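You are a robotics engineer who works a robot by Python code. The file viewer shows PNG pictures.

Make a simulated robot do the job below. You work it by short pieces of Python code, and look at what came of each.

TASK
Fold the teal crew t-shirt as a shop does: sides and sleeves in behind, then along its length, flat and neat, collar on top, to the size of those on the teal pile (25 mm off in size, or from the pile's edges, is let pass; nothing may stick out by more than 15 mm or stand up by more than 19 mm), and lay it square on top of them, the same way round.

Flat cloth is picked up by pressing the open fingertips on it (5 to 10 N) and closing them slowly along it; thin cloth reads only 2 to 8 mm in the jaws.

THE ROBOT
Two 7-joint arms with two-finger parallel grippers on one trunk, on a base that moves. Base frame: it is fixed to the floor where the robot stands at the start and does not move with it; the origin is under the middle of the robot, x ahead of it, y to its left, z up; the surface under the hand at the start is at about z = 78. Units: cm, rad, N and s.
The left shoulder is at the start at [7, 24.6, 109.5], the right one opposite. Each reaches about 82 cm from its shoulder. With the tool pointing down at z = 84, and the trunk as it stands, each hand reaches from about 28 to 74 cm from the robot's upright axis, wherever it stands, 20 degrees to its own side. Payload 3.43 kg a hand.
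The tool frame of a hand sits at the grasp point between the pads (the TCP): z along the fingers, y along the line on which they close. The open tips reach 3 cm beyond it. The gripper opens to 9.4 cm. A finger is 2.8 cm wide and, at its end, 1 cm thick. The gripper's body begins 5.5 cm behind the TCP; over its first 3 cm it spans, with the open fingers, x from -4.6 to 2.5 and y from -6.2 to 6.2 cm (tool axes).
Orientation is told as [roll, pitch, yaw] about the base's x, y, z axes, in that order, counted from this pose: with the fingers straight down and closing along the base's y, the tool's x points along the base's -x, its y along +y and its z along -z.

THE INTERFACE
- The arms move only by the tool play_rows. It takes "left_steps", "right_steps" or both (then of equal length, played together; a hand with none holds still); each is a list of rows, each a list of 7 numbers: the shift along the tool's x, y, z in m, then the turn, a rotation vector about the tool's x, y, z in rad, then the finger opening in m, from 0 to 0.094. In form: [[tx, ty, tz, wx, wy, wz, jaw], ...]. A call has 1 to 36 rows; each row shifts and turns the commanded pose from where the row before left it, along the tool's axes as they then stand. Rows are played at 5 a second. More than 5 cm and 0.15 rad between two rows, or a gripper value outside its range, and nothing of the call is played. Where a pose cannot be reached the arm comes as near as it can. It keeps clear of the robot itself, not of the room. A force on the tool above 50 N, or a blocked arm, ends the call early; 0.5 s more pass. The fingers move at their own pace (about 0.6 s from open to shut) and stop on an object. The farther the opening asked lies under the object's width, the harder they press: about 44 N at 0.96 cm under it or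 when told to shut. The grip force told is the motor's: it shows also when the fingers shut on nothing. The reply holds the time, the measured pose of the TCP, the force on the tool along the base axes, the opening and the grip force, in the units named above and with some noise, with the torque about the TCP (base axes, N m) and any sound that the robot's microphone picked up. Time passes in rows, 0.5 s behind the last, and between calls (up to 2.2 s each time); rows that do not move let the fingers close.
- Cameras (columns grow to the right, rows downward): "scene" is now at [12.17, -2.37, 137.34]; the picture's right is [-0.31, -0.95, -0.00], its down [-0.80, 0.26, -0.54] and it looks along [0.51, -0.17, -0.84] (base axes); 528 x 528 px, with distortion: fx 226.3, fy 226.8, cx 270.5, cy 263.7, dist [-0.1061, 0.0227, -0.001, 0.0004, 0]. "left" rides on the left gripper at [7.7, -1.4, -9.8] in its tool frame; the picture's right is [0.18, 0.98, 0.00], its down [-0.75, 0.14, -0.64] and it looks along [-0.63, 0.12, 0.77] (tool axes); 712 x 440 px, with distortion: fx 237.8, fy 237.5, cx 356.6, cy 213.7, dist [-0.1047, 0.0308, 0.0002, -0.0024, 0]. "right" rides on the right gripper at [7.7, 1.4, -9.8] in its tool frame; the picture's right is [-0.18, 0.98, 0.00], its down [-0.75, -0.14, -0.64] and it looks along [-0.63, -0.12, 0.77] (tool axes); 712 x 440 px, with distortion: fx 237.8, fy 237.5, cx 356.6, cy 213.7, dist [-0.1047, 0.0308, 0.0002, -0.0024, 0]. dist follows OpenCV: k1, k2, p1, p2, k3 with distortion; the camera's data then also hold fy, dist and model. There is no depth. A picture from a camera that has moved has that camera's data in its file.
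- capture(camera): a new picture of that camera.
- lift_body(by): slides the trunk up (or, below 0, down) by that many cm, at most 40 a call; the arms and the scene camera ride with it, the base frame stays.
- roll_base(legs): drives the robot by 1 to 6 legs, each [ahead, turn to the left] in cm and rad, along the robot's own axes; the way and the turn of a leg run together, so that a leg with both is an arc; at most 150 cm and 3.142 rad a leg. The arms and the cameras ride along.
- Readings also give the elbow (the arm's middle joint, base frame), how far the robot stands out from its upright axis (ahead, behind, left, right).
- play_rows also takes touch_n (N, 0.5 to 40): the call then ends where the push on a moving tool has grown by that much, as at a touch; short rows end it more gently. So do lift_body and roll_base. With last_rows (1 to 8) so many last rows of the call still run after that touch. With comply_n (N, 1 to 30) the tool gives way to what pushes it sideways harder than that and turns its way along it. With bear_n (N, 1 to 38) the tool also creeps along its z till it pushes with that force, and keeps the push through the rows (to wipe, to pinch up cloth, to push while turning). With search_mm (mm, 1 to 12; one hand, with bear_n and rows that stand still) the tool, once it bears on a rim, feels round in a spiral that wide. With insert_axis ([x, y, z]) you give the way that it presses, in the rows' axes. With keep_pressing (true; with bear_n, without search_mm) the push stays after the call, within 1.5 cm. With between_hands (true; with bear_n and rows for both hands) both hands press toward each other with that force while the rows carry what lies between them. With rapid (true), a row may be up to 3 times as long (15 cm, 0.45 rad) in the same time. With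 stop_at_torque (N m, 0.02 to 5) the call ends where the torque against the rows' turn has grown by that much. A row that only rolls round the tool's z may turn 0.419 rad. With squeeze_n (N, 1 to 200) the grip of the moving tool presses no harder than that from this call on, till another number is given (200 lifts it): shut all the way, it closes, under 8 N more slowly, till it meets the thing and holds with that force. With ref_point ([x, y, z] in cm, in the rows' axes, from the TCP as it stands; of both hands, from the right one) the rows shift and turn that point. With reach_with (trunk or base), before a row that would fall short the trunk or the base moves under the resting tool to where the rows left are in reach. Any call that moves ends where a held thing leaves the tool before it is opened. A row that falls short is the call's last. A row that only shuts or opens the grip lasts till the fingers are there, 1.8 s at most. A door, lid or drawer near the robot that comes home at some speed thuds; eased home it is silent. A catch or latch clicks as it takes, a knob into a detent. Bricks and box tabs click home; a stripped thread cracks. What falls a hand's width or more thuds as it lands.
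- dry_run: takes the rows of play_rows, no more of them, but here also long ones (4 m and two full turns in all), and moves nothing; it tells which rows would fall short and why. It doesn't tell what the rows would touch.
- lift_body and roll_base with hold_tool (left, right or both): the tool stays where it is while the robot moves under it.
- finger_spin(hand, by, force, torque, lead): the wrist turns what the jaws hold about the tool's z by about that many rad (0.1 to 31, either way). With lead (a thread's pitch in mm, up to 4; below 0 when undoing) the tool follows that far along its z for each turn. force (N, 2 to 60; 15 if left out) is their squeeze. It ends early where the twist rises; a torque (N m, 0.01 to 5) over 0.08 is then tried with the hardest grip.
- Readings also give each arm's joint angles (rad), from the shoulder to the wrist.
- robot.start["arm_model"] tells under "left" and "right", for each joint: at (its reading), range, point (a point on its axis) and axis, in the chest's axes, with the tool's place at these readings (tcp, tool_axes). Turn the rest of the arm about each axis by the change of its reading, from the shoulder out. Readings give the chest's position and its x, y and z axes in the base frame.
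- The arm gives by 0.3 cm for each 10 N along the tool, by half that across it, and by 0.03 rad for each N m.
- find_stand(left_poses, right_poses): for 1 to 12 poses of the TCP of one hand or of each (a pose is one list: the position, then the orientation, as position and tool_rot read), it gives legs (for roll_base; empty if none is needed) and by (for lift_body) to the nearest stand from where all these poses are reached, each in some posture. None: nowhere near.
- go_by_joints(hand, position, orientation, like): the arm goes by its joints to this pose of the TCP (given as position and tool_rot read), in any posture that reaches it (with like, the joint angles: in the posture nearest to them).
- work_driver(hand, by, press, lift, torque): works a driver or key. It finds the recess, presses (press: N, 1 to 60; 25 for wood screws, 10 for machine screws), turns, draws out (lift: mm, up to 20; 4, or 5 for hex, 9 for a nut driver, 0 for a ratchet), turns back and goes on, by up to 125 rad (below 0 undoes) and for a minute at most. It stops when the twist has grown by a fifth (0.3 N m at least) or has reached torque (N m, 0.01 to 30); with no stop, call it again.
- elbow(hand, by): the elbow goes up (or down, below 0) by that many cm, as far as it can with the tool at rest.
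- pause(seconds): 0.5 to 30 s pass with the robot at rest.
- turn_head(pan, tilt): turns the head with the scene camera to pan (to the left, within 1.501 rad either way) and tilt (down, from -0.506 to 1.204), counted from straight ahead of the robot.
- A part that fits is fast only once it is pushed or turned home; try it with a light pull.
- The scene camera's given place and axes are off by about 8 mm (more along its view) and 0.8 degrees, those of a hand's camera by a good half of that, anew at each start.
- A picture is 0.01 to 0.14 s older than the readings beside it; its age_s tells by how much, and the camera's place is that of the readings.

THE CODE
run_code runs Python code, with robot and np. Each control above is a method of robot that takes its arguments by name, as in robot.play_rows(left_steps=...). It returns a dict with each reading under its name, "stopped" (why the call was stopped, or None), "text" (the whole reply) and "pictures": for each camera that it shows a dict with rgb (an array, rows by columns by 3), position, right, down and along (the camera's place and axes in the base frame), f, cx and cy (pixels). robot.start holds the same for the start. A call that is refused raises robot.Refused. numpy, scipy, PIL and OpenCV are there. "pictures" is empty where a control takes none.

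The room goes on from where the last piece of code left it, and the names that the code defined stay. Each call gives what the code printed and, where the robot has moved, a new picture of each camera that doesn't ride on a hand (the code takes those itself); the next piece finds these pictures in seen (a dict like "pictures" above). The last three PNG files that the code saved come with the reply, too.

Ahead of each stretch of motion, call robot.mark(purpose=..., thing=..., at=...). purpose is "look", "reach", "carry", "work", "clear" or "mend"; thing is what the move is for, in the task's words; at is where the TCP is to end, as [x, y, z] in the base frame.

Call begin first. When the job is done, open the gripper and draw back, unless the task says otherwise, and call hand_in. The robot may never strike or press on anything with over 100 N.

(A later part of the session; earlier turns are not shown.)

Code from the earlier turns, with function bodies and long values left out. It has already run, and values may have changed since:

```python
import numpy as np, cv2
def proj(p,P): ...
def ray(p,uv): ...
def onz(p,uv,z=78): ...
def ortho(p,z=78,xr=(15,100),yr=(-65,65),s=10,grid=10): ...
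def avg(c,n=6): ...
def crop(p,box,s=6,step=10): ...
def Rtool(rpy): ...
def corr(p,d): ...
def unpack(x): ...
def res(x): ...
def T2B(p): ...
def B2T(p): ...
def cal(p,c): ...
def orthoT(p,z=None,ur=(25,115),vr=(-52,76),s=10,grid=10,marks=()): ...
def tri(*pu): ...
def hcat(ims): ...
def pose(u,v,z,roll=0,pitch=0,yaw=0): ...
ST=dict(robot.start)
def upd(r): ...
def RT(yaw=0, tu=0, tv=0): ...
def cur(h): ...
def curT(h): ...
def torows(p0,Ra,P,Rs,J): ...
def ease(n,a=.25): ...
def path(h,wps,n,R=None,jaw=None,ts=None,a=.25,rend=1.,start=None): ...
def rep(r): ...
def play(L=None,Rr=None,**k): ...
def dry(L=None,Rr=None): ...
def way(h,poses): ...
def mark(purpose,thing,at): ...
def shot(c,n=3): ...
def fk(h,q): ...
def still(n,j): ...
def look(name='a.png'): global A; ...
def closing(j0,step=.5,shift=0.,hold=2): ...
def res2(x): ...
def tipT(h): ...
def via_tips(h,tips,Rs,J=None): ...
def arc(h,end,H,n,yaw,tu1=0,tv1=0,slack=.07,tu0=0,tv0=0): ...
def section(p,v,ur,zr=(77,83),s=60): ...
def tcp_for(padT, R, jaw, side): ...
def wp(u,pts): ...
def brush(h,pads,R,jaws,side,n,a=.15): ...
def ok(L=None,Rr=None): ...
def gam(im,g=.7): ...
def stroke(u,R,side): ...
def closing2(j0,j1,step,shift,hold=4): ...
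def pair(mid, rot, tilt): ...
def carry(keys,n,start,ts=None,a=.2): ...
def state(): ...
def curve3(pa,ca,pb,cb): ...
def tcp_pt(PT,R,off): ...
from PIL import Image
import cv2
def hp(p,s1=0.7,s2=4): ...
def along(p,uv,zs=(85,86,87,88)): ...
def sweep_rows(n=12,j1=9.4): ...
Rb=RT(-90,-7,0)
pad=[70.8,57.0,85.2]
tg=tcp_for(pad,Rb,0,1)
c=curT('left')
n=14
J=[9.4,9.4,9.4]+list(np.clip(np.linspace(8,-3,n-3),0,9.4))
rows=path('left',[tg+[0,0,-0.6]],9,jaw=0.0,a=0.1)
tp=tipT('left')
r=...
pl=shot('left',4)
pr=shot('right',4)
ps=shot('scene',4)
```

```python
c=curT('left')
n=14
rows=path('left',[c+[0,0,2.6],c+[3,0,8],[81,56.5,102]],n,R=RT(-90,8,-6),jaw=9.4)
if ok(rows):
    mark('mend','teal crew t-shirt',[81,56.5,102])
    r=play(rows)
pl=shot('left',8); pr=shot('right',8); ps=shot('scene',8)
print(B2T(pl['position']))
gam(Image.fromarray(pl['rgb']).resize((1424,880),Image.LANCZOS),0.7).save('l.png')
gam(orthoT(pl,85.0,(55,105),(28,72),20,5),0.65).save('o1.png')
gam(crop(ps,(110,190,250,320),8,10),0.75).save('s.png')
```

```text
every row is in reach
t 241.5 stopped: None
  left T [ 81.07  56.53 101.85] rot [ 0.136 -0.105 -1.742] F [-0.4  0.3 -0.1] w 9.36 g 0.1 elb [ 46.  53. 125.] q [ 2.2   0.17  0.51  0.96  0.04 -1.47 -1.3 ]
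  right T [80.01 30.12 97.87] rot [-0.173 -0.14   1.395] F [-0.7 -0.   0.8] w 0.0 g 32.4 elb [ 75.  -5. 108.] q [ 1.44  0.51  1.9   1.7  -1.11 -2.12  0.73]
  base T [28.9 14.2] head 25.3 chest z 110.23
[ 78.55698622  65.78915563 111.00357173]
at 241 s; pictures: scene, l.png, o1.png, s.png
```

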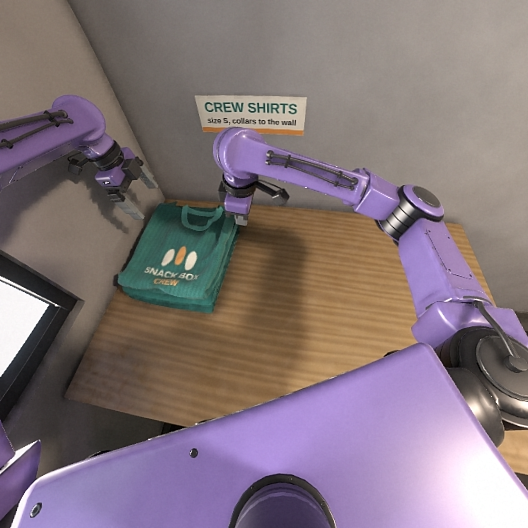

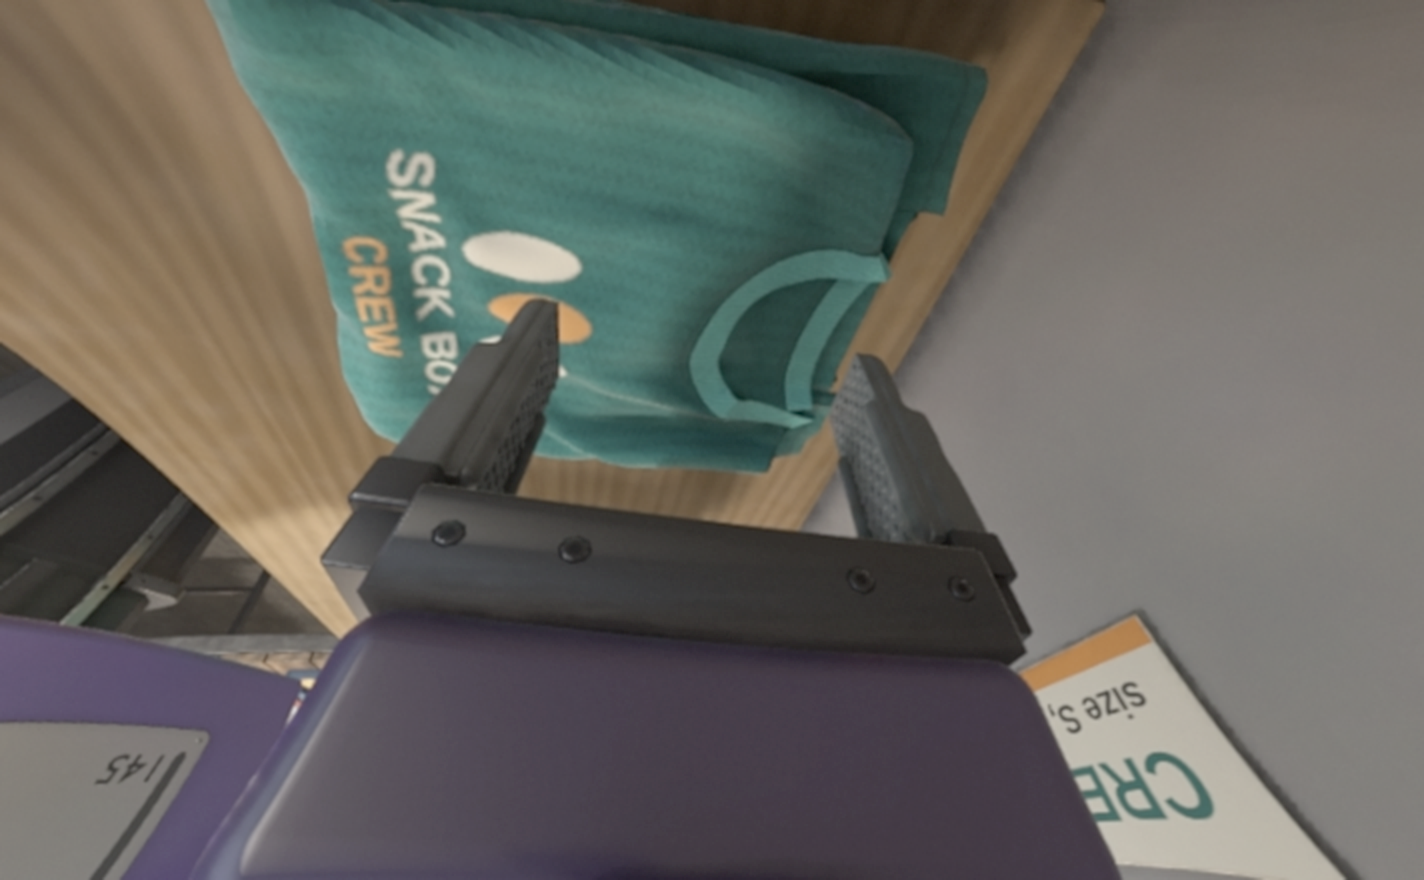

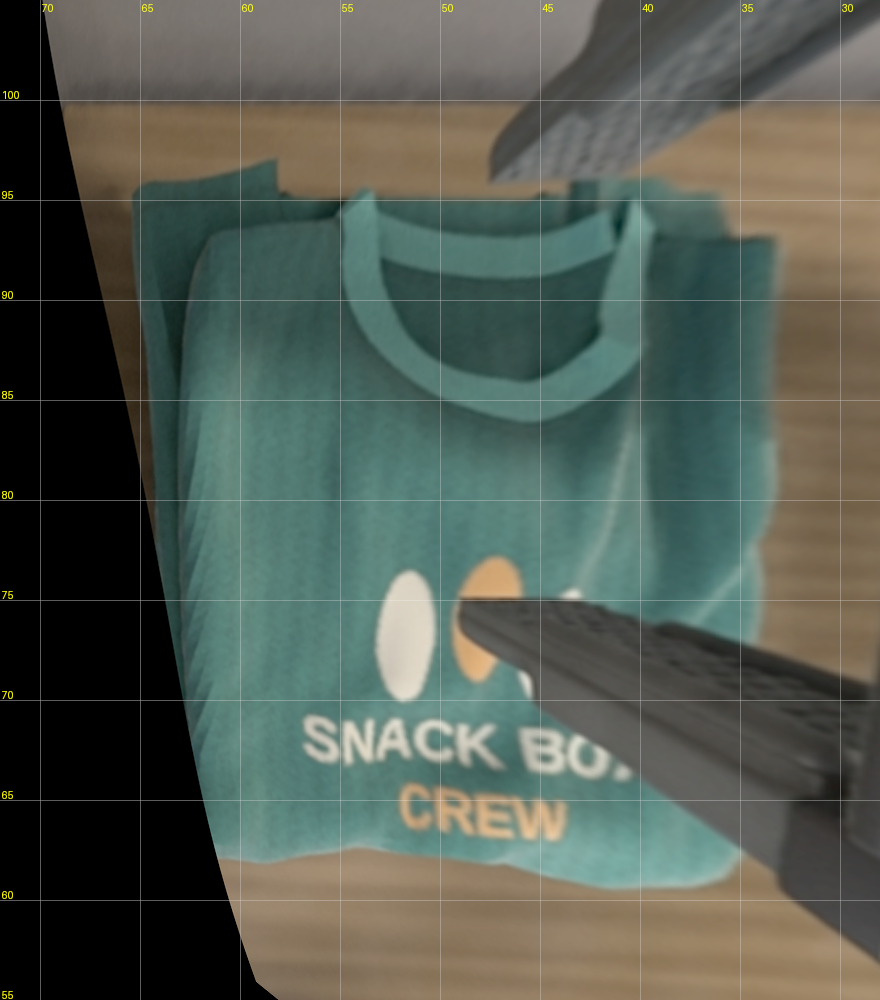

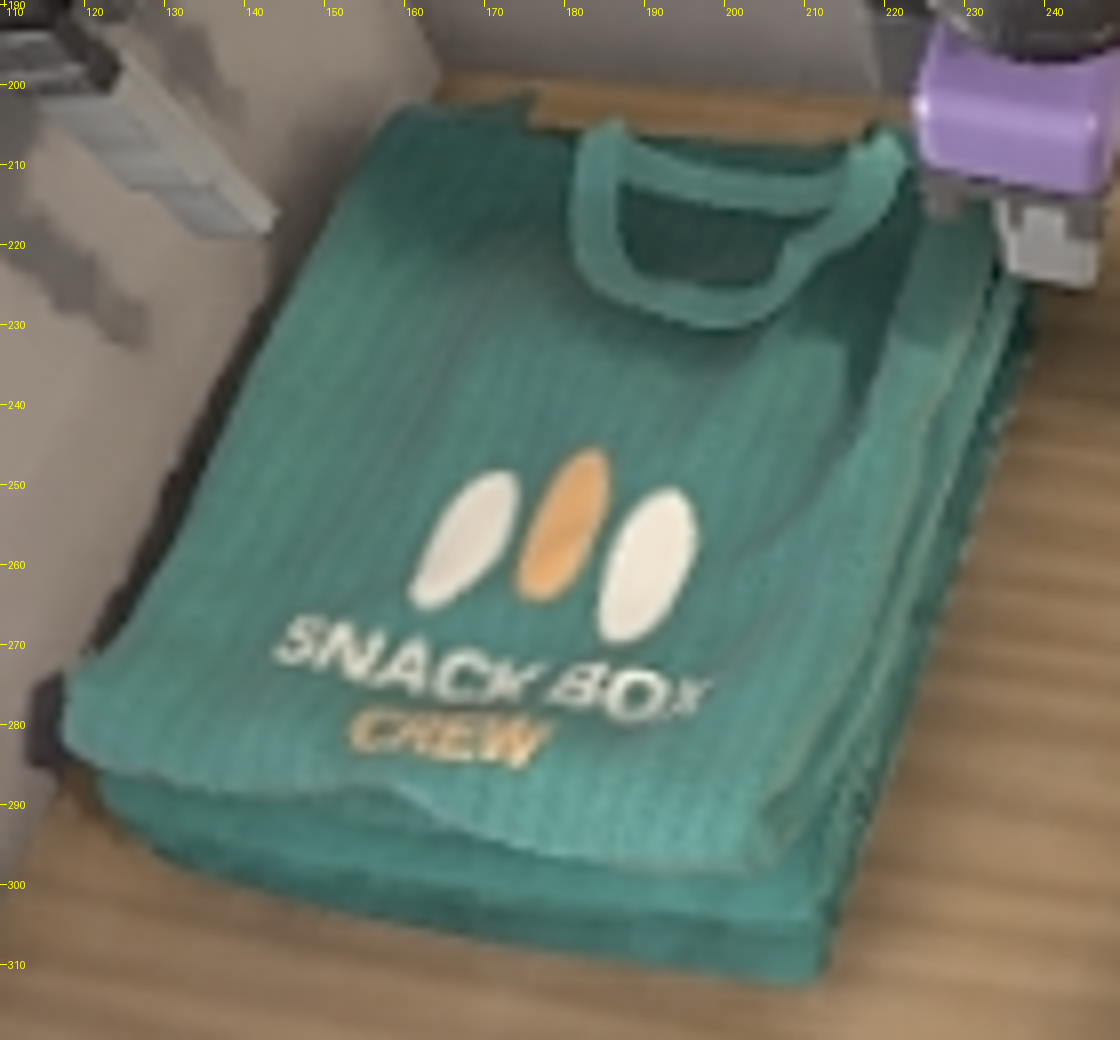

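```python
print(curT('left'),curT('right'))
gam(crop(pl,(330,10,510,250),5,10),0.6).save('l.png')
gam(crop(pr,(255,135,430,265),8,10),0.65).save('r.png')
gam(crop(ps,(148,195,245,262),15,5),0.6).save('s.png')
```

```text
[ 81.07081134  56.53423077 101.85      ] [80.0108164  30.11775654 97.87      ]
at 241 s; pictures: l.png, r.png, s.png
```

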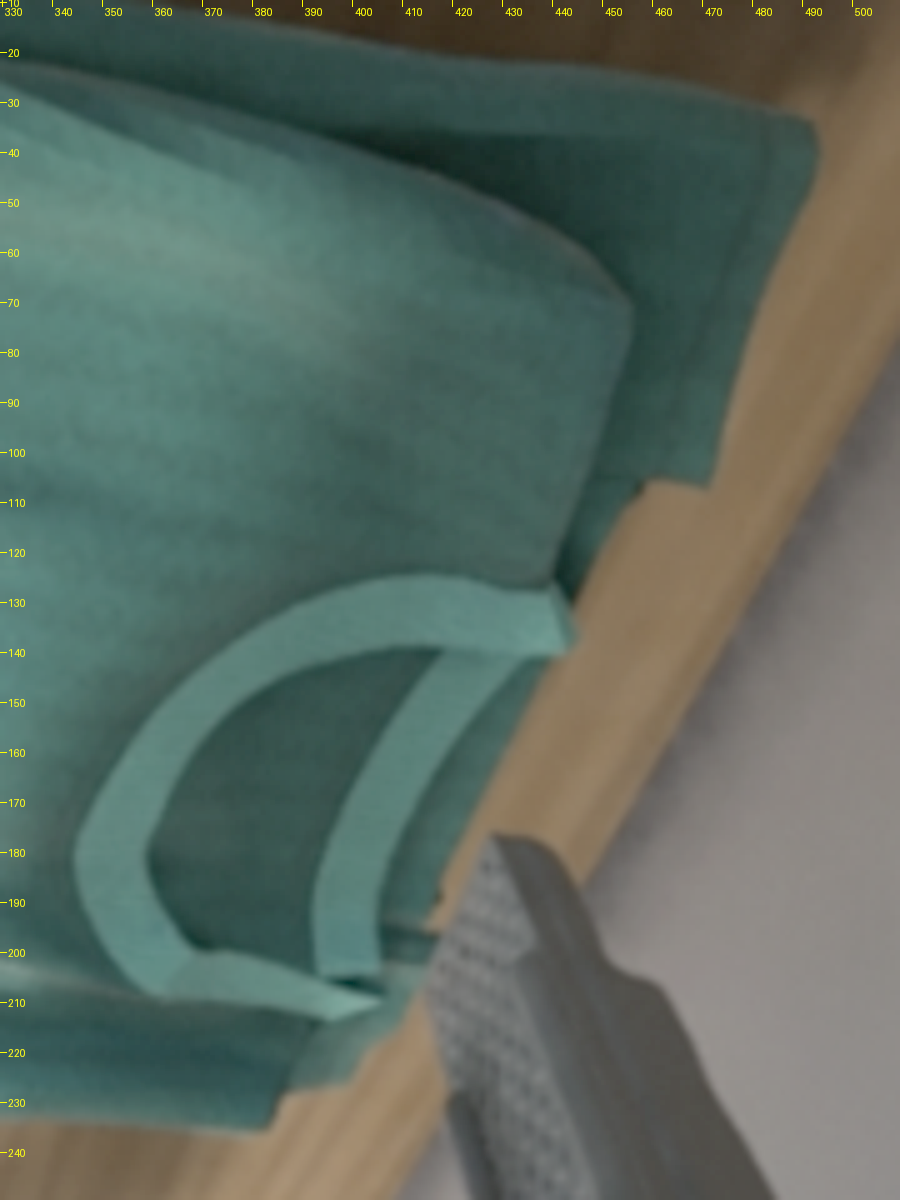

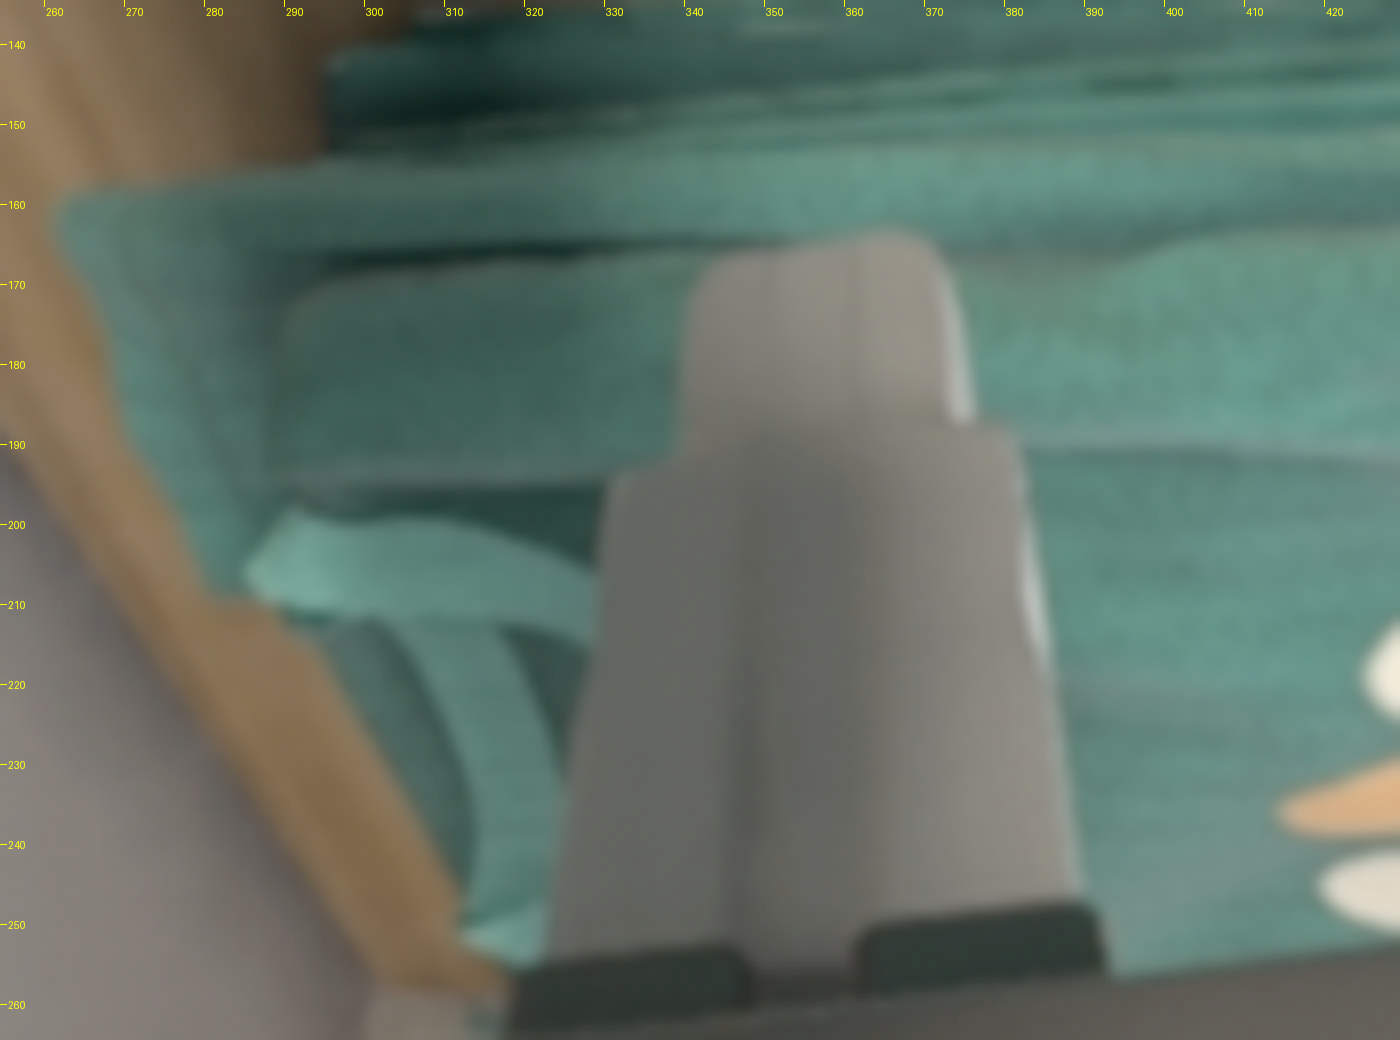

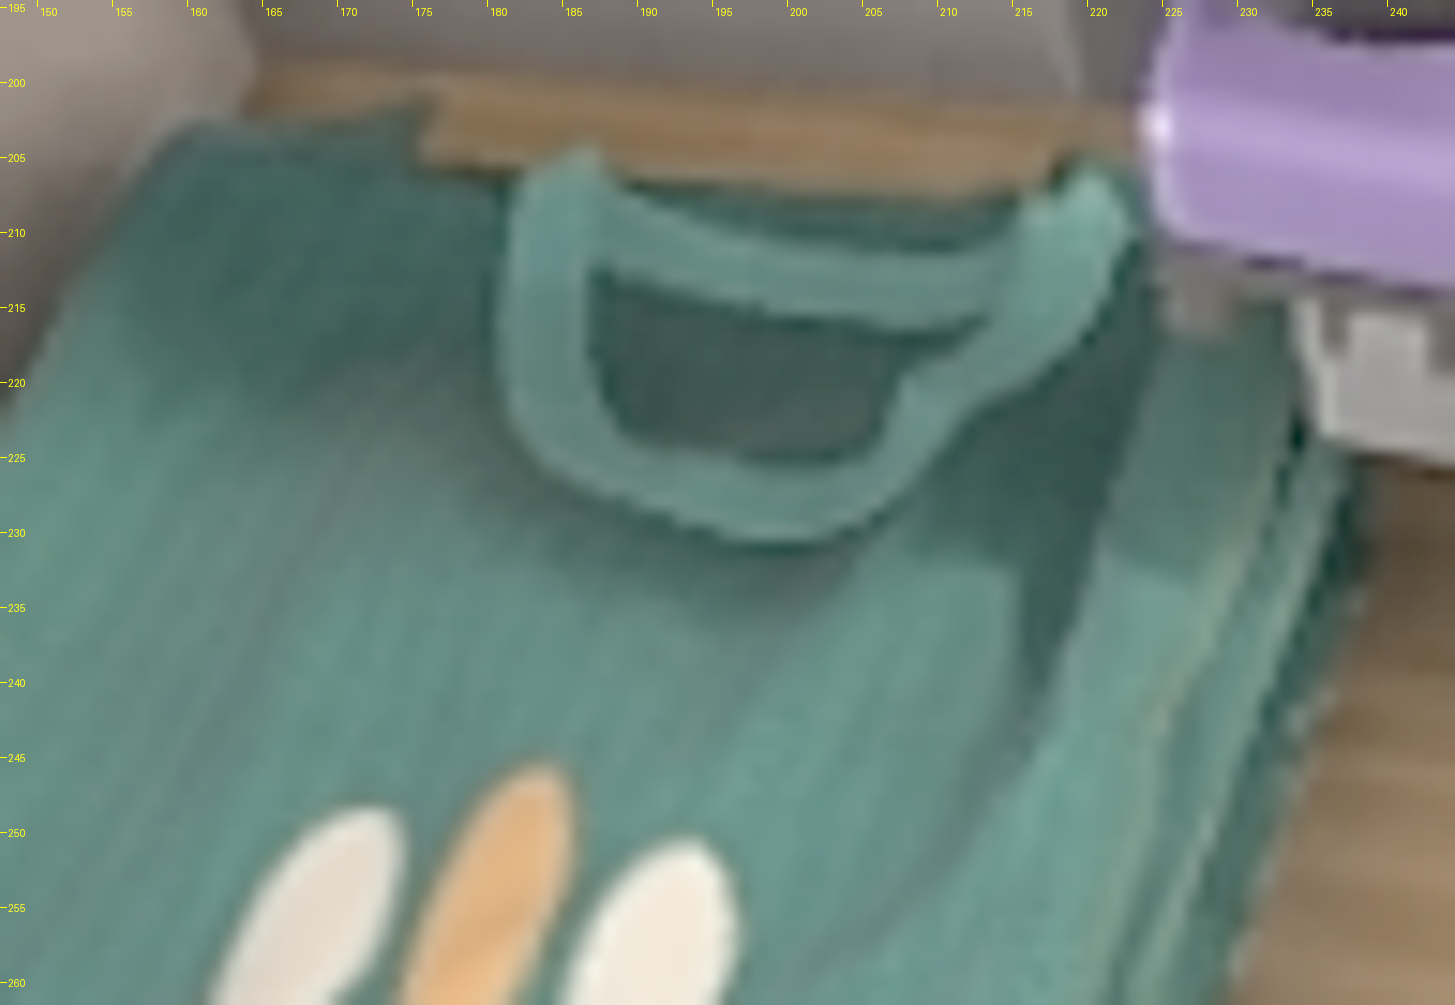

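```python
pts={'flapL_in':((pl,(471,106.5)),(ps,(176.3,200.5))),
 'flapL_out':((pl,(492,34.5)),(ps,(159.5,202.7))),
 'hem/flap':((pl,(457,107)),(ps,(175.3,205.2))),
 'colL':((pl,(444.5,136)),(pr,(312,251.5)),(ps,(187,204.2))),
 'colR':((pl,(406,209.7)),(pr,(285,206)),(ps,(220.3,205.7))),
 'colR2':((pl,(395,213.5)),(pr,(291,198)),(ps,(222.7,209))),
 'colkink':((pl,(368,199.5)),(ps,(208,219.5))),
 'colkink2':((pl,(362,209)),(ps,(212,222))),
 'shR':((pl,(382.5,236)),(pr,(288,193.5))),
 'flapR_in':((pl,(417,196)),(pr,(280,209))),
 'flapR_out':((pl,(399,226)),(pr,(261.5,161))),
}
for k,v in pts.items():
    print(k,tri(*v))
print('crest, right cam vs left cam outline')
curve3(pr,[(292,195),(310,195),(328,194),(385,190.5),(410,190.5)],pl,[(383,236),(360,235),(330,233),(310,234),(290,230),(270,229)])
print('crest, right cam vs scene')
curve3(pr,[(310,195),(328,194),(385,190.5),(410,190.5)],ps,[(225,213),(223,224),(221,231),(218.5,240),(216,247),(213,253)])
print('outer edge C, right cam vs scene')
curve3(pr,[(295,170),(315,168),(335,166),(385,167),(410,163.5)],ps,[(235,213),(233,221),(231,229),(227,238),(224,247),(221,258)])
```

```text
flapL_in (array([96.63, 58.38, 85.5 ]), [np.float64(0.1), np.float64(0.0)])
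flapL_out (array([96.04, 65.24, 84.27]), [np.float64(2.4), np.float64(0.7)])
hem/flap (array([94.78, 58.03, 85.32]), [np.float64(1.8), np.float64(0.6)])
colL (array([95.4 , 54.06, 85.25]), [np.float64(0.9), np.float64(0.7), np.float64(0.1)])
colR (array([94.53, 41.47, 86.17]), [np.float64(1.1), np.float64(1.6), np.float64(0.8)])
colR2 (array([93.13, 40.27, 86.  ]), [np.float64(1.3), np.float64(2.1), np.float64(1.1)])
colkink (array([87.48, 43.69, 86.91]), [np.float64(0.4), np.float64(0.2)])
colkink2 (array([86.76, 42.06, 87.06]), [np.float64(1.3), np.float64(0.6)])
shR (array([91.38, 37.08, 88.16]), [np.float64(0.5), np.float64(0.7)])
flapR_in (array([96.41, 43.06, 84.75]), [np.float64(2.5), np.float64(2.7)])
flapR_out (array([95.95, 35.02, 83.98]), [np.float64(0.1), np.float64(0.1)])
crest, right cam vs left cam outline
(292, 195) [91.01 37.29 88.27] [np.float64(0.1), np.float64(0.1)]
(310, 195) [88.69 37.37 88.34] [np.float64(0.1), np.float64(0.1)]
(328, 194) [86.5  37.39 88.32] [np.float64(0.2), np.float64(0.2)]
(385, 190.5) [80.14 37.24 88.38] [np.float64(0.1), np.float64(0.1)]
(410, 190.5) [77.55 37.54 88.23] [np.float64(0.1), np.float64(0.1)]
crest, right cam vs scene
(310, 195) [89.84 39.02 86.58] [np.float64(0.0), np.float64(0.0)]
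(328, 194) [87.19 38.58 87.03] [np.float64(0.1), np.float64(0.0)]
(385, 190.5) [80.28 38.07 87.48] [np.float64(0.0), np.float64(0.0)]
(410, 190.5) [77.58 37.96 87.79] [np.float64(0.0), np.float64(0.0)]
outer edge C, right cam vs scene
(295, 170) [91.8  36.75 84.2 ] [np.float64(0.0), np.float64(0.0)]
(315, 168) [88.94 36.61 84.33] [np.float64(0.1), np.float64(0.0)]
(335, 166) [86.31 36.54 84.37] [np.float64(0.1), np.float64(0.0)]
(385, 167) [80.27 36.67 85.15] [np.float64(0.1), np.float64(0.0)]
(410, 163.5) [77.51 36.93 84.46] [np.float64(0.0), np.float64(0.0)]
at 241 s; pictures: none, as the robot has not moved
```

```python
n=14
J=list(np.linspace(0.8,9.4,n))
rows=path('right',[[79,24,96.5],[77,19,93]],n,R=RT(90,0,62),jaw=J)
if ok(None,rows):
    mark('look','teal crew t-shirt',[77,19,93])
    r=play(None,rows)
pr=shot('right',10)
print(B2T(pr['position']))
gam(Image.fromarray(pr['rgb']).resize((1424,880),Image.LANCZOS),0.7).save('r.png')
```

```text
every row is in reach
t 244.7 stopped: None
  left T [ 81.06  56.53 101.86] rot [ 0.136 -0.105 -1.742] F [-0.4  0.5 -1. ] w 9.36 g 0.0 elb [ 46.  53. 125.] q [ 2.2   0.17  0.51  0.96  0.03 -1.47 -1.3 ]
  right T [77.04 18.97 93.03] rot [ 0.    -1.084  1.395] F [-2.   1.2 -1.4] w 9.4 g 0.1 elb [ 63. -28. 106.] q [ 0.76  1.4   2.15  2.22 -1.02 -0.58 -0.59]
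  base T [28.9 14.2] head 25.3 chest z 110.22
[75.73797     5.69943649 90.37493197]
at 245 s; pictures: scene, r.png
```

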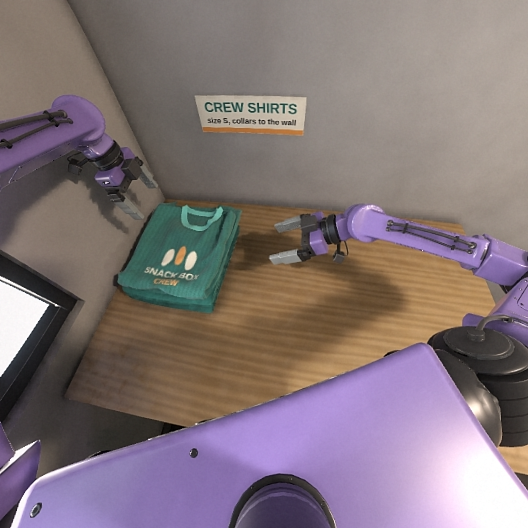

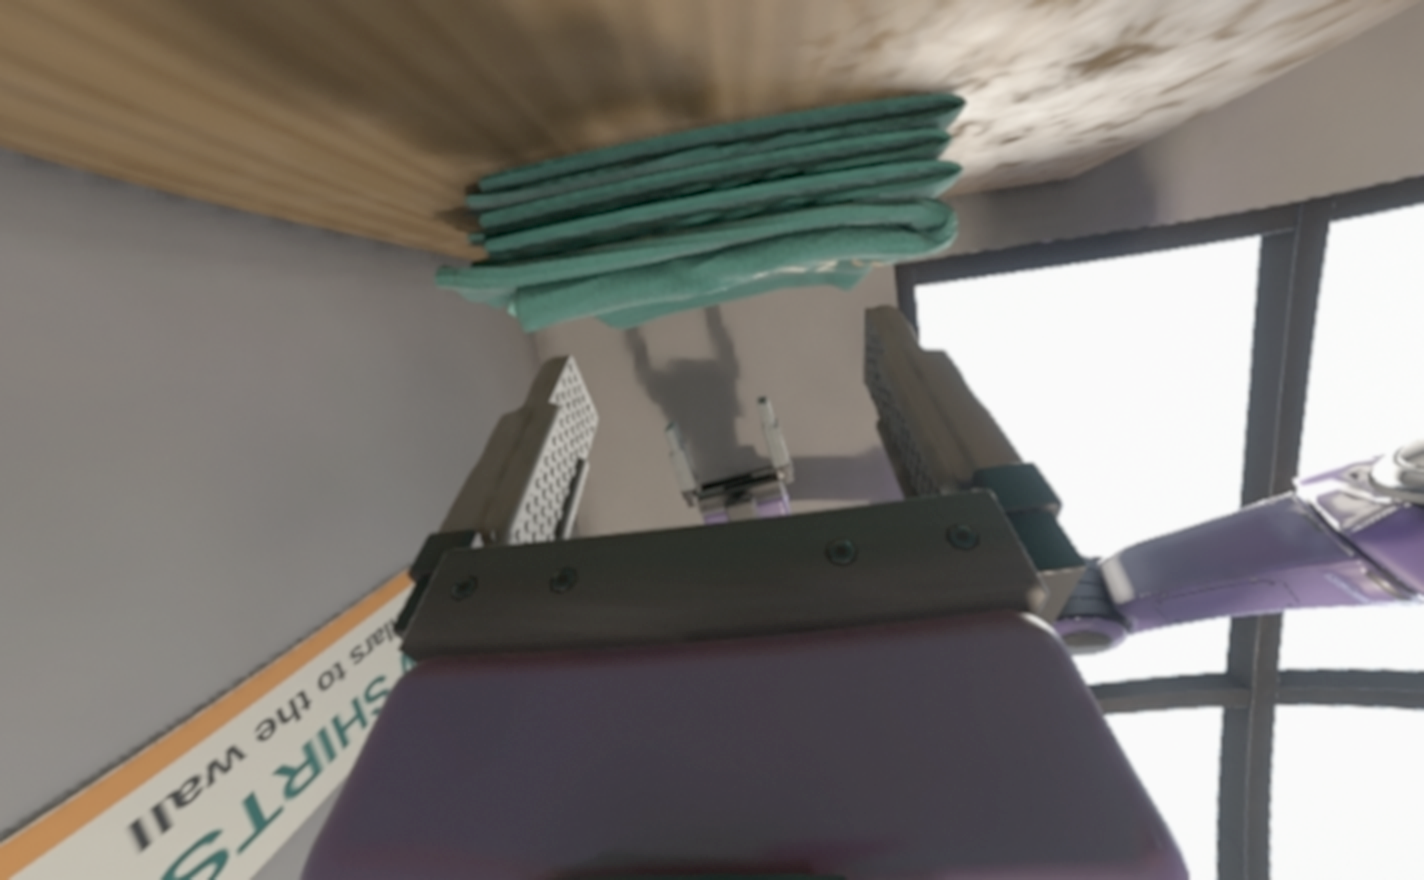

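```python
from PIL import ImageDraw
def sideT(p,v,ur=(57,101),zr=(76,92),s=32):
    us=ur[1]-(np.arange(int((ur[1]-ur[0])*s))+.5)/s; zs=zr[1]-(np.arange(int((zr[1]-zr[0])*s))+.5)/s
    U,Z=np.meshgrid(us,zs)
    uv=np.nan_to_num(proj(p,T2B(np.stack([U,np.full_like(U,v),Z],-1))),nan=-10).astype(np.float32)
    im=gam(Image.fromarray(cv2.remap(p['rgb'],uv[...,0],uv[...,1],cv2.INTER_CUBIC)),0.7); d=ImageDraw.Draw(im,'RGBA')
    for z in range(zr[0],zr[1]):
        y=(zr[1]-z)*s; d.line([(0,y),(im.width,y)],fill=(255,255,255,50)); d.text((2,y-11),str(z),fill=(255,255,0))
    for u in range(60,ur[1],5):
        x=(ur[1]-u)*s; d.line([(x,0),(x,im.height)],fill=(255,255,255,50)); d.text((x+2,2),str(u),fill=(255,255,0))
    return im
a=sideT(pr,37.5); b=sideT(pr,61.5)
im=Image.new('RGB',(a.width,a.height*2)); im.paste(a,(0,0)); im.paste(b,(0,a.height)); im.save('side.png')
ps=shot('scene',10)
gam(crop(ps,(110,190,250,320),8,10),0.7).save('s.png')
```

```text
at 245 s; pictures: side.png, s.png
```

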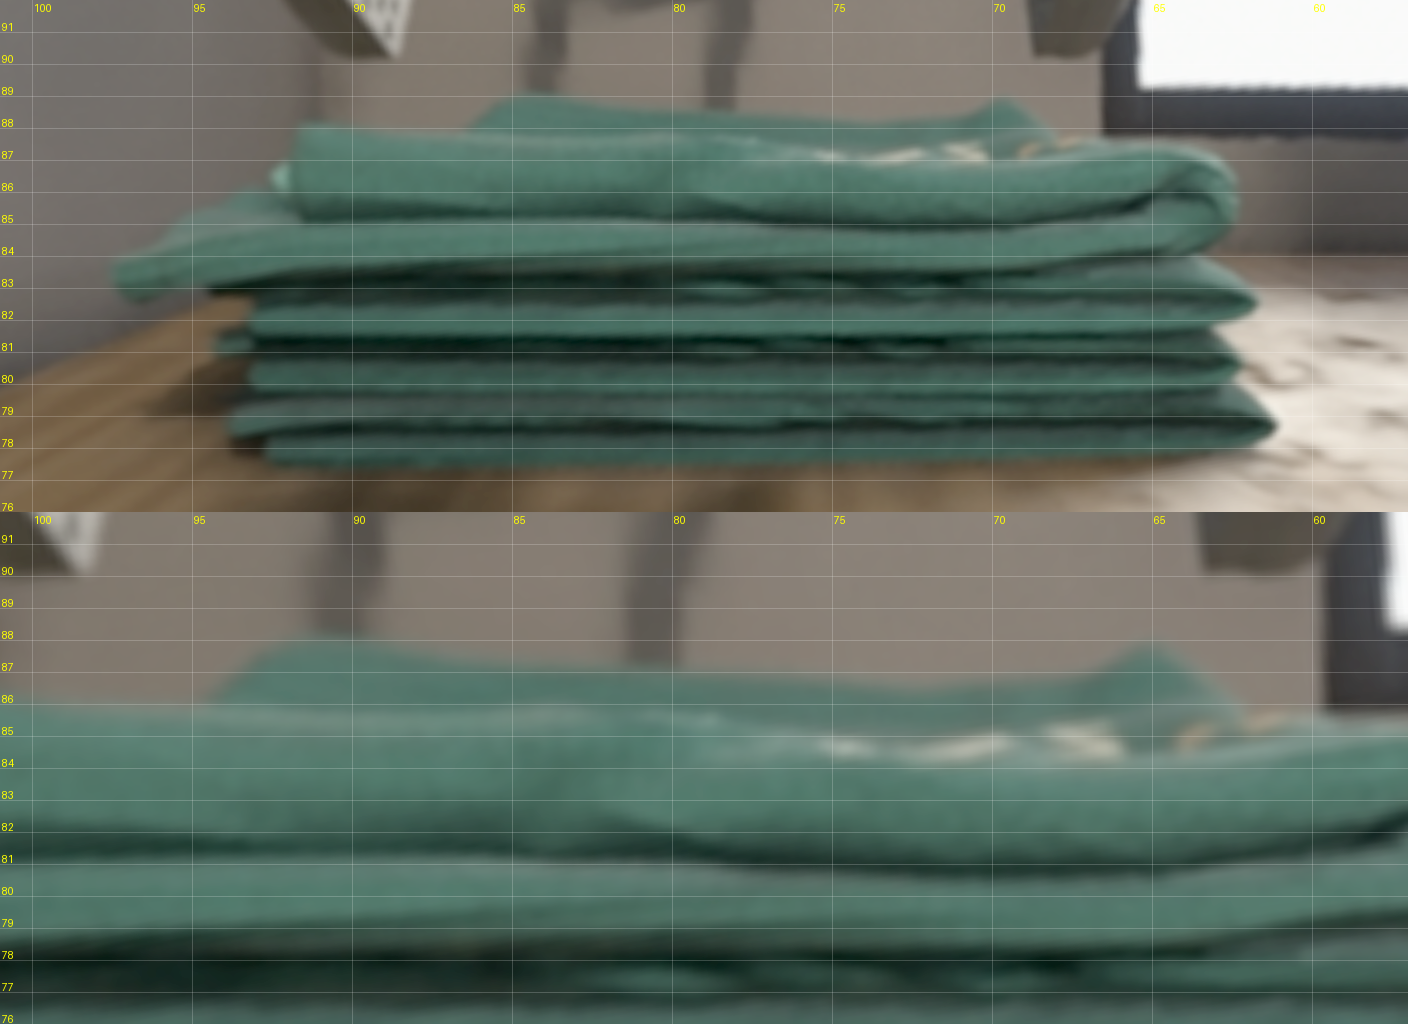

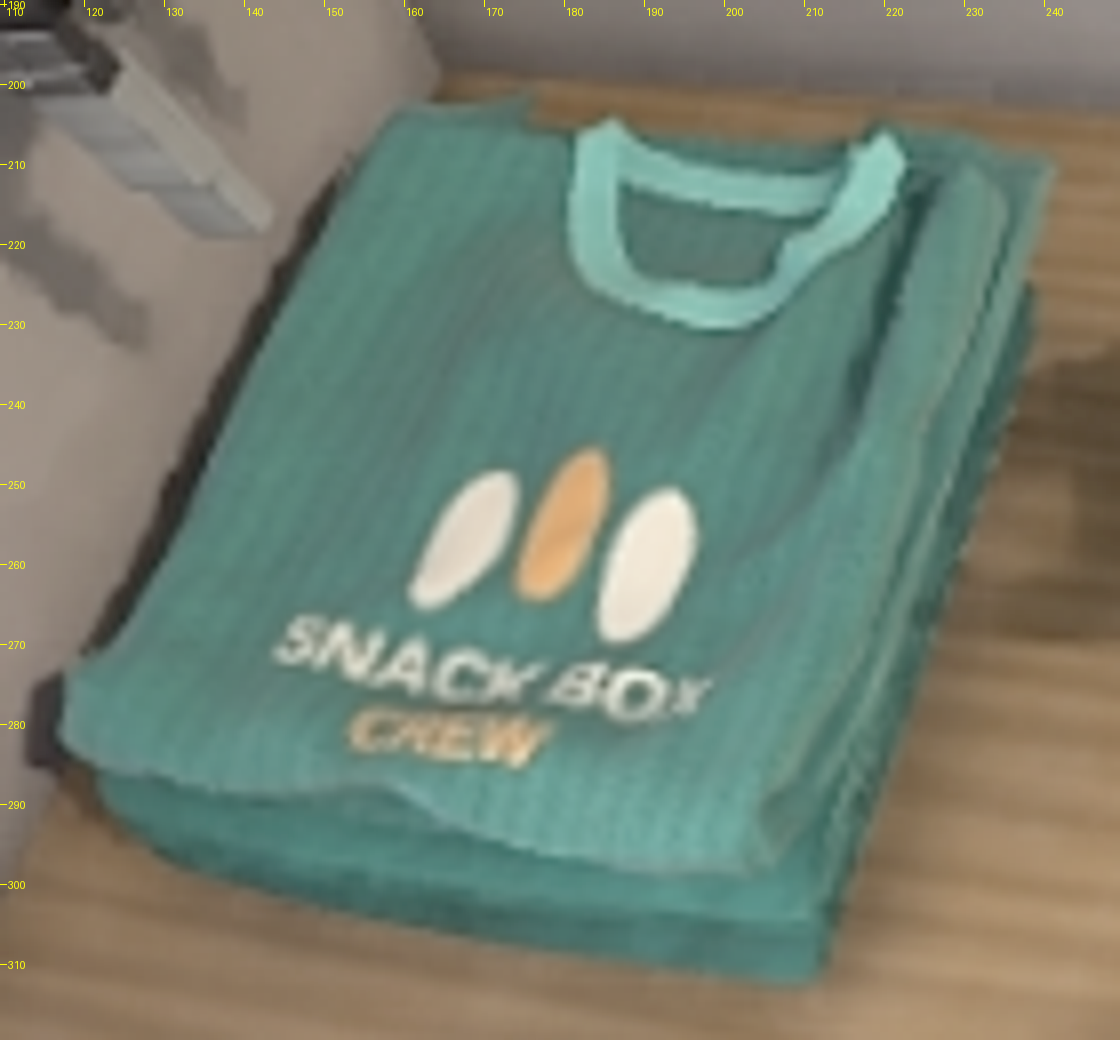

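```python
pr0=pr; ps0=ps; pl0=pl
print(ST.get('stands_out'), [k for k in ST.keys() if 'out' in k or 'base' in k])
mark('mend','teal crew t-shirt',list(curT('left')))
r=upd(robot.roll_base(legs=[[0,-0.38]],hold_tool='both')); rep(r)
print(r['text'][:600])
```

```text
None ['stands out', "left joints allow a turn about the tool's z of", "right joints allow a turn about the tool's z of", 'right hand out of reach, approached as far as the arm can']
t 248.7 stopped: None
  left T [ 81.06  56.51 101.84] rot [ 0.133 -0.106 -1.744] F [-0.5  0.5 -0.7] w 9.36 g 0.2 elb [ 46.  56. 130.] q [ 2.69  0.63  0.1   1.52 -0.18 -1.28 -1.27]
  right T [76.98 19.02 92.97] rot [ 0.007 -1.082  1.395] F [-2.5  1.  -0.3] w 9.4 g 0.0 elb [ 59. -26.  98.] q [ 1.01  0.71  1.99  1.85 -1.1  -0.91 -0.48]
  base T [28.9 13.8] head 3.4 chest z 110.18
clock: 248.7
left_position: [89.58, 41.72, 101.84]
left_tool_rot: [0.133, -0.106, -1.744]
left_ft_force: [-0.4, 0.6, -0.7]
left_moment: [-0.11, -0.07, 0.0]
left_gripper_width: 9.36
left_gripper_force: 0.2
left_joint angles: [2.686, 0.632, 0.096, 1.517, -0.176, -1.279, -1.267]
left_elbow: [55.4, 47.5, 130.0]
right_position: [79.1, 5.49, 92.97]
right_tool_rot: [0.007, -1.082, 1.395]
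right_ft_force: [-2.3, 1.4, -0.3]
right_moment: [-0.03, -0.1, -0.35]
right_gripper_width: 9.4
right_gripper_force: 0.0
right_joint angles: [1.007, 0.707, 1.988, 1.848, -1.096, -0.913, -0.478]
right_elbow: [53.7, -35.
at 249 s; pictures: scene
```

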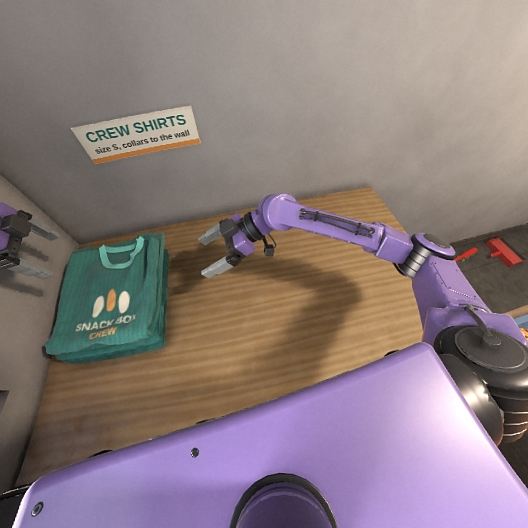

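```python
pl=shot('left',4); pr=shot('right',4)
# check the pose bookkeeping after the turn: same cloth points as before
def shiftcheck(pa,pb,z,ur,vr):
    a=np.asarray(orthoT(pa,z,ur,vr,10,0).convert('L'),np.float32); b=np.asarray(orthoT(pb,z,ur,vr,10,0).convert('L'),np.float32)
    s,_=cv2.phaseCorrelate(a,b,cv2.createHanningWindow(a.shape[::-1],cv2.CV_32F)); return -s[1]/10,-s[0]/10
print('du,dv',shiftcheck(pl0,pl,85.6,(82,99),(49,66)), shiftcheck(pl0,pl,85.6,(62,76),(47,60)))
print([ (j['range']) for j in robot.start['arm_model']['left']['joints']] if 'joints' in robot.start['arm_model']['left'] else robot.start['arm_model']['left'].keys())
Rk=RT(90,13,0)
tg=tcp_pt([94.3,60.9,84.8],Rk,(0,1,3)); print(tg)
n=30
J=list(np.clip(np.linspace(9.4,-3,n),0,9.4))
rows=path('left',[[87,57.5,99],tg+[-0.3,-0.3,6.0],tg+[0,0,3.6]],n,R=[RT(0,10,0),RT(75,13,0),Rk],jaw=J,ts=[0,.5,.9,1],a=0.15)
ok(rows)
```

```text
du,dv (-0.026249361117922376, -0.006408421380949392) (-0.030861060589784016, -0.07181031091022874)
dict_keys(['at', 'range', 'point', 'axis', 'slides', 'tcp', 'tool_axes'])
[94.5995169  60.9        87.94806125]
every row is in reach
at 249 s; pictures: scene
```

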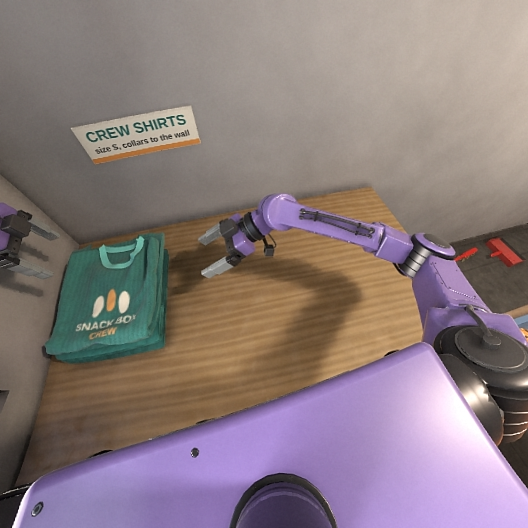

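```python
mark('mend','teal crew t-shirt',list(tg))
r=play(rows)
pl=shot('left',6); ps=shot('scene',6)
print(B2T(pl['position']))
gam(Image.fromarray(pl['rgb']).resize((1424,880),Image.LANCZOS),0.65).save('l.png')
gam(orthoT(pl,85.0,(78,102),(44,70),36,2),0.6).save('o1.png')
```

```text
t 255.0 stopped: None
  left T [94.58 60.97 91.56] rot [-0.227  0.004  1.396] F [-4.5 -6.6 -0.1] w 0.0 g 31.3 elb [ 61.  48. 119.] q [ 1.98  0.22 -0.3   0.76  0.65 -1.2   1.4 ]
  right T [76.98 19.04 92.96] rot [ 0.007 -1.082  1.395] F [-2.7  1.3 -0.4] w 9.4 g 0.1 elb [ 59. -26.  98.] q [ 1.01  0.71  1.99  1.85 -1.1  -0.91 -0.48]
  base T [28.9 13.8] head 3.4 chest z 110.18
[ 93.46918061  52.71263446 101.92495439]
at 255 s; pictures: scene, l.png, o1.png
```

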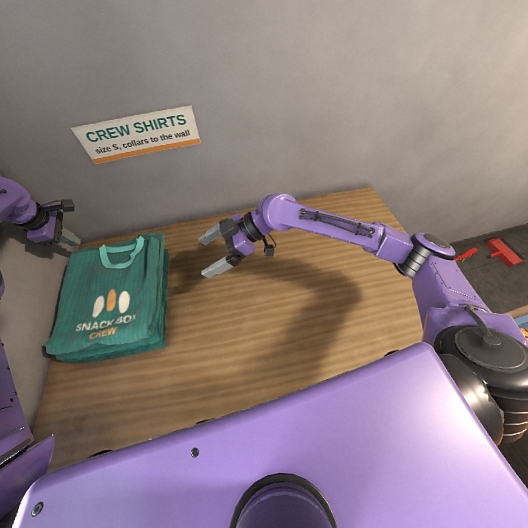

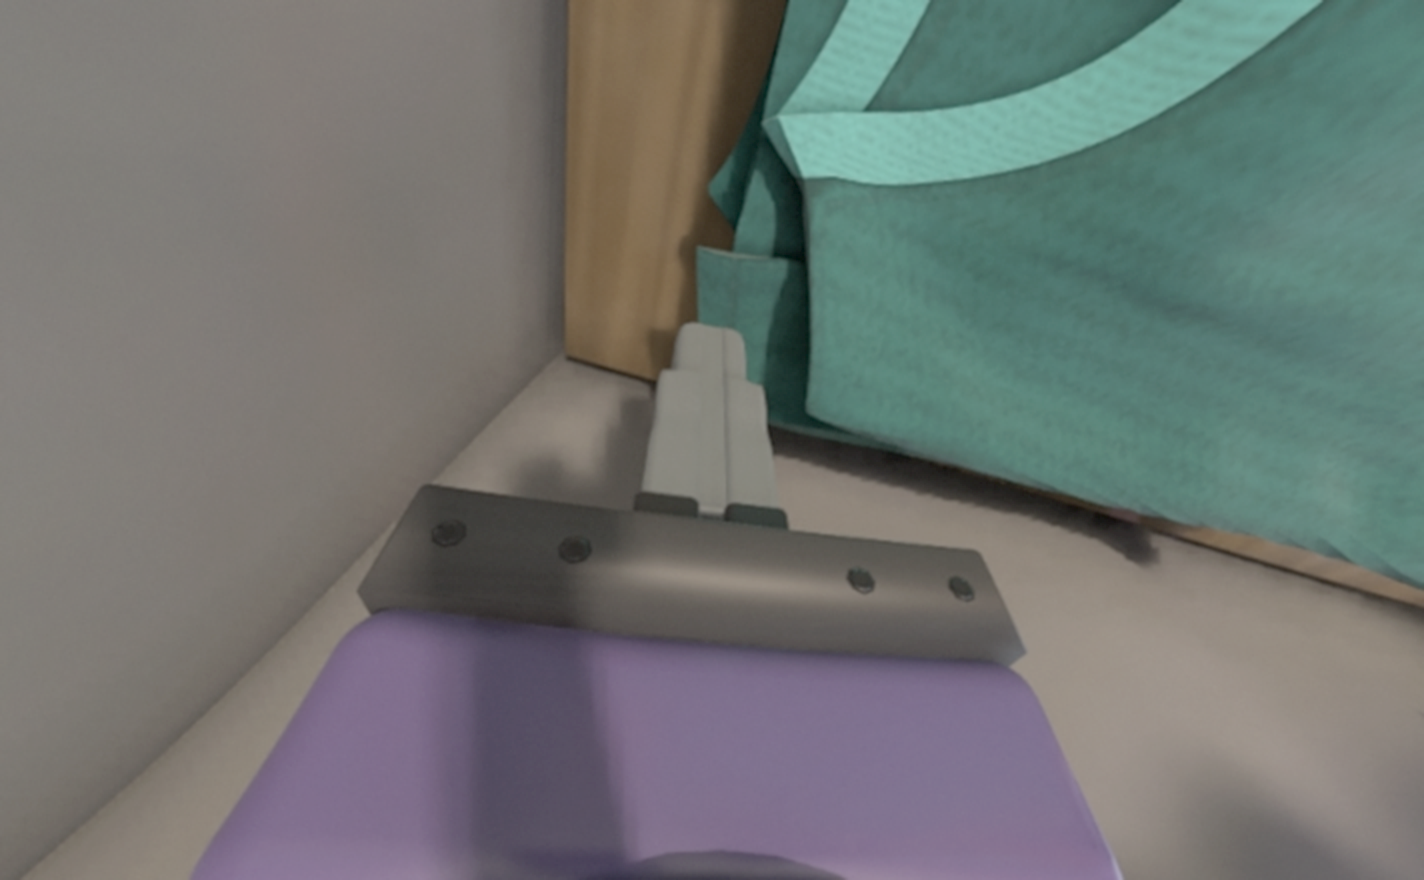

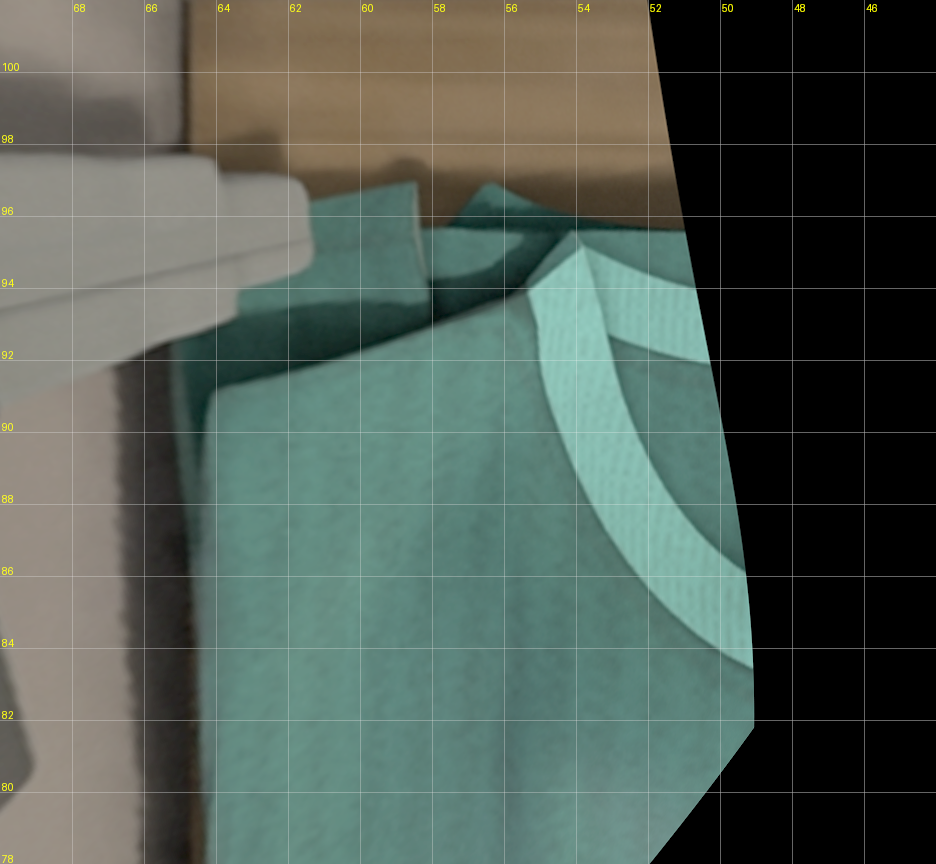

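```python
tg=tcp_pt([94.4,60.9,84.7],Rk,(0,1,3))
rows=path('left',[tg],7,jaw=0.0)+still(2,0.0)
r=play(rows)
pl1=shot('left',3)
tg2=tg+[-0.6,-1.7,0]
mark('mend','teal crew t-shirt',list(tg2))
rows=path('left',[curT('left')+[-0.6,-1.7,0]],6,jaw=0.0)
r=play(rows)
pl=shot('left',4); ps=shot('scene',6)
hcat([gam(orthoT(p,85.0,(82,100),(50,70),36,2),0.6) for p in (pl1,pl)]).save('o1.png')
hcat([gam(orthoT(p,85.0,(58,100),(30,70),18,5),0.6) for p in (ps0,ps)]).save('o2.png')
```

```text
t 256.9 stopped: None
  left T [94.74 60.95 87.87] rot [-0.227  0.005  1.396] F [-4.1 -6.2  0.3] w 0.0 g 31.6 elb [ 61.  48. 117.] q [ 1.9   0.23 -0.28  0.73  0.64 -1.15  1.38]
  right T [76.98 19.04 92.96] rot [ 0.007 -1.082  1.395] F [-2.8  0.9 -0.7] w 9.4 g 0.1 elb [ 59. -26.  98.] q [ 1.01  0.71  1.99  1.85 -1.1  -0.91 -0.48]
  base T [28.9 13.8] head 3.4 chest z 110.18
t 258.5 stopped: None
  left T [94.08 59.22 87.83] rot [-0.227  0.004  1.396] F [-4.1 -5.2 -0.4] w 0.0 g 30.9 elb [ 61.  47. 118.] q [ 1.96  0.19 -0.29  0.86  0.63 -1.07  1.35]
  right T [76.97 19.03 92.97] rot [ 0.007 -1.082  1.395] F [-2.3  1.8 -0.6] w 9.4 g 0.0 elb [ 59. -26.  98.] q [ 1.01  0.71  1.99  1.85 -1.1  -0.91 -0.48]
  base T [28.9 13.8] head 3.4 chest z 110.18
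at 258 s; pictures: scene, o1.png, o2.png
```

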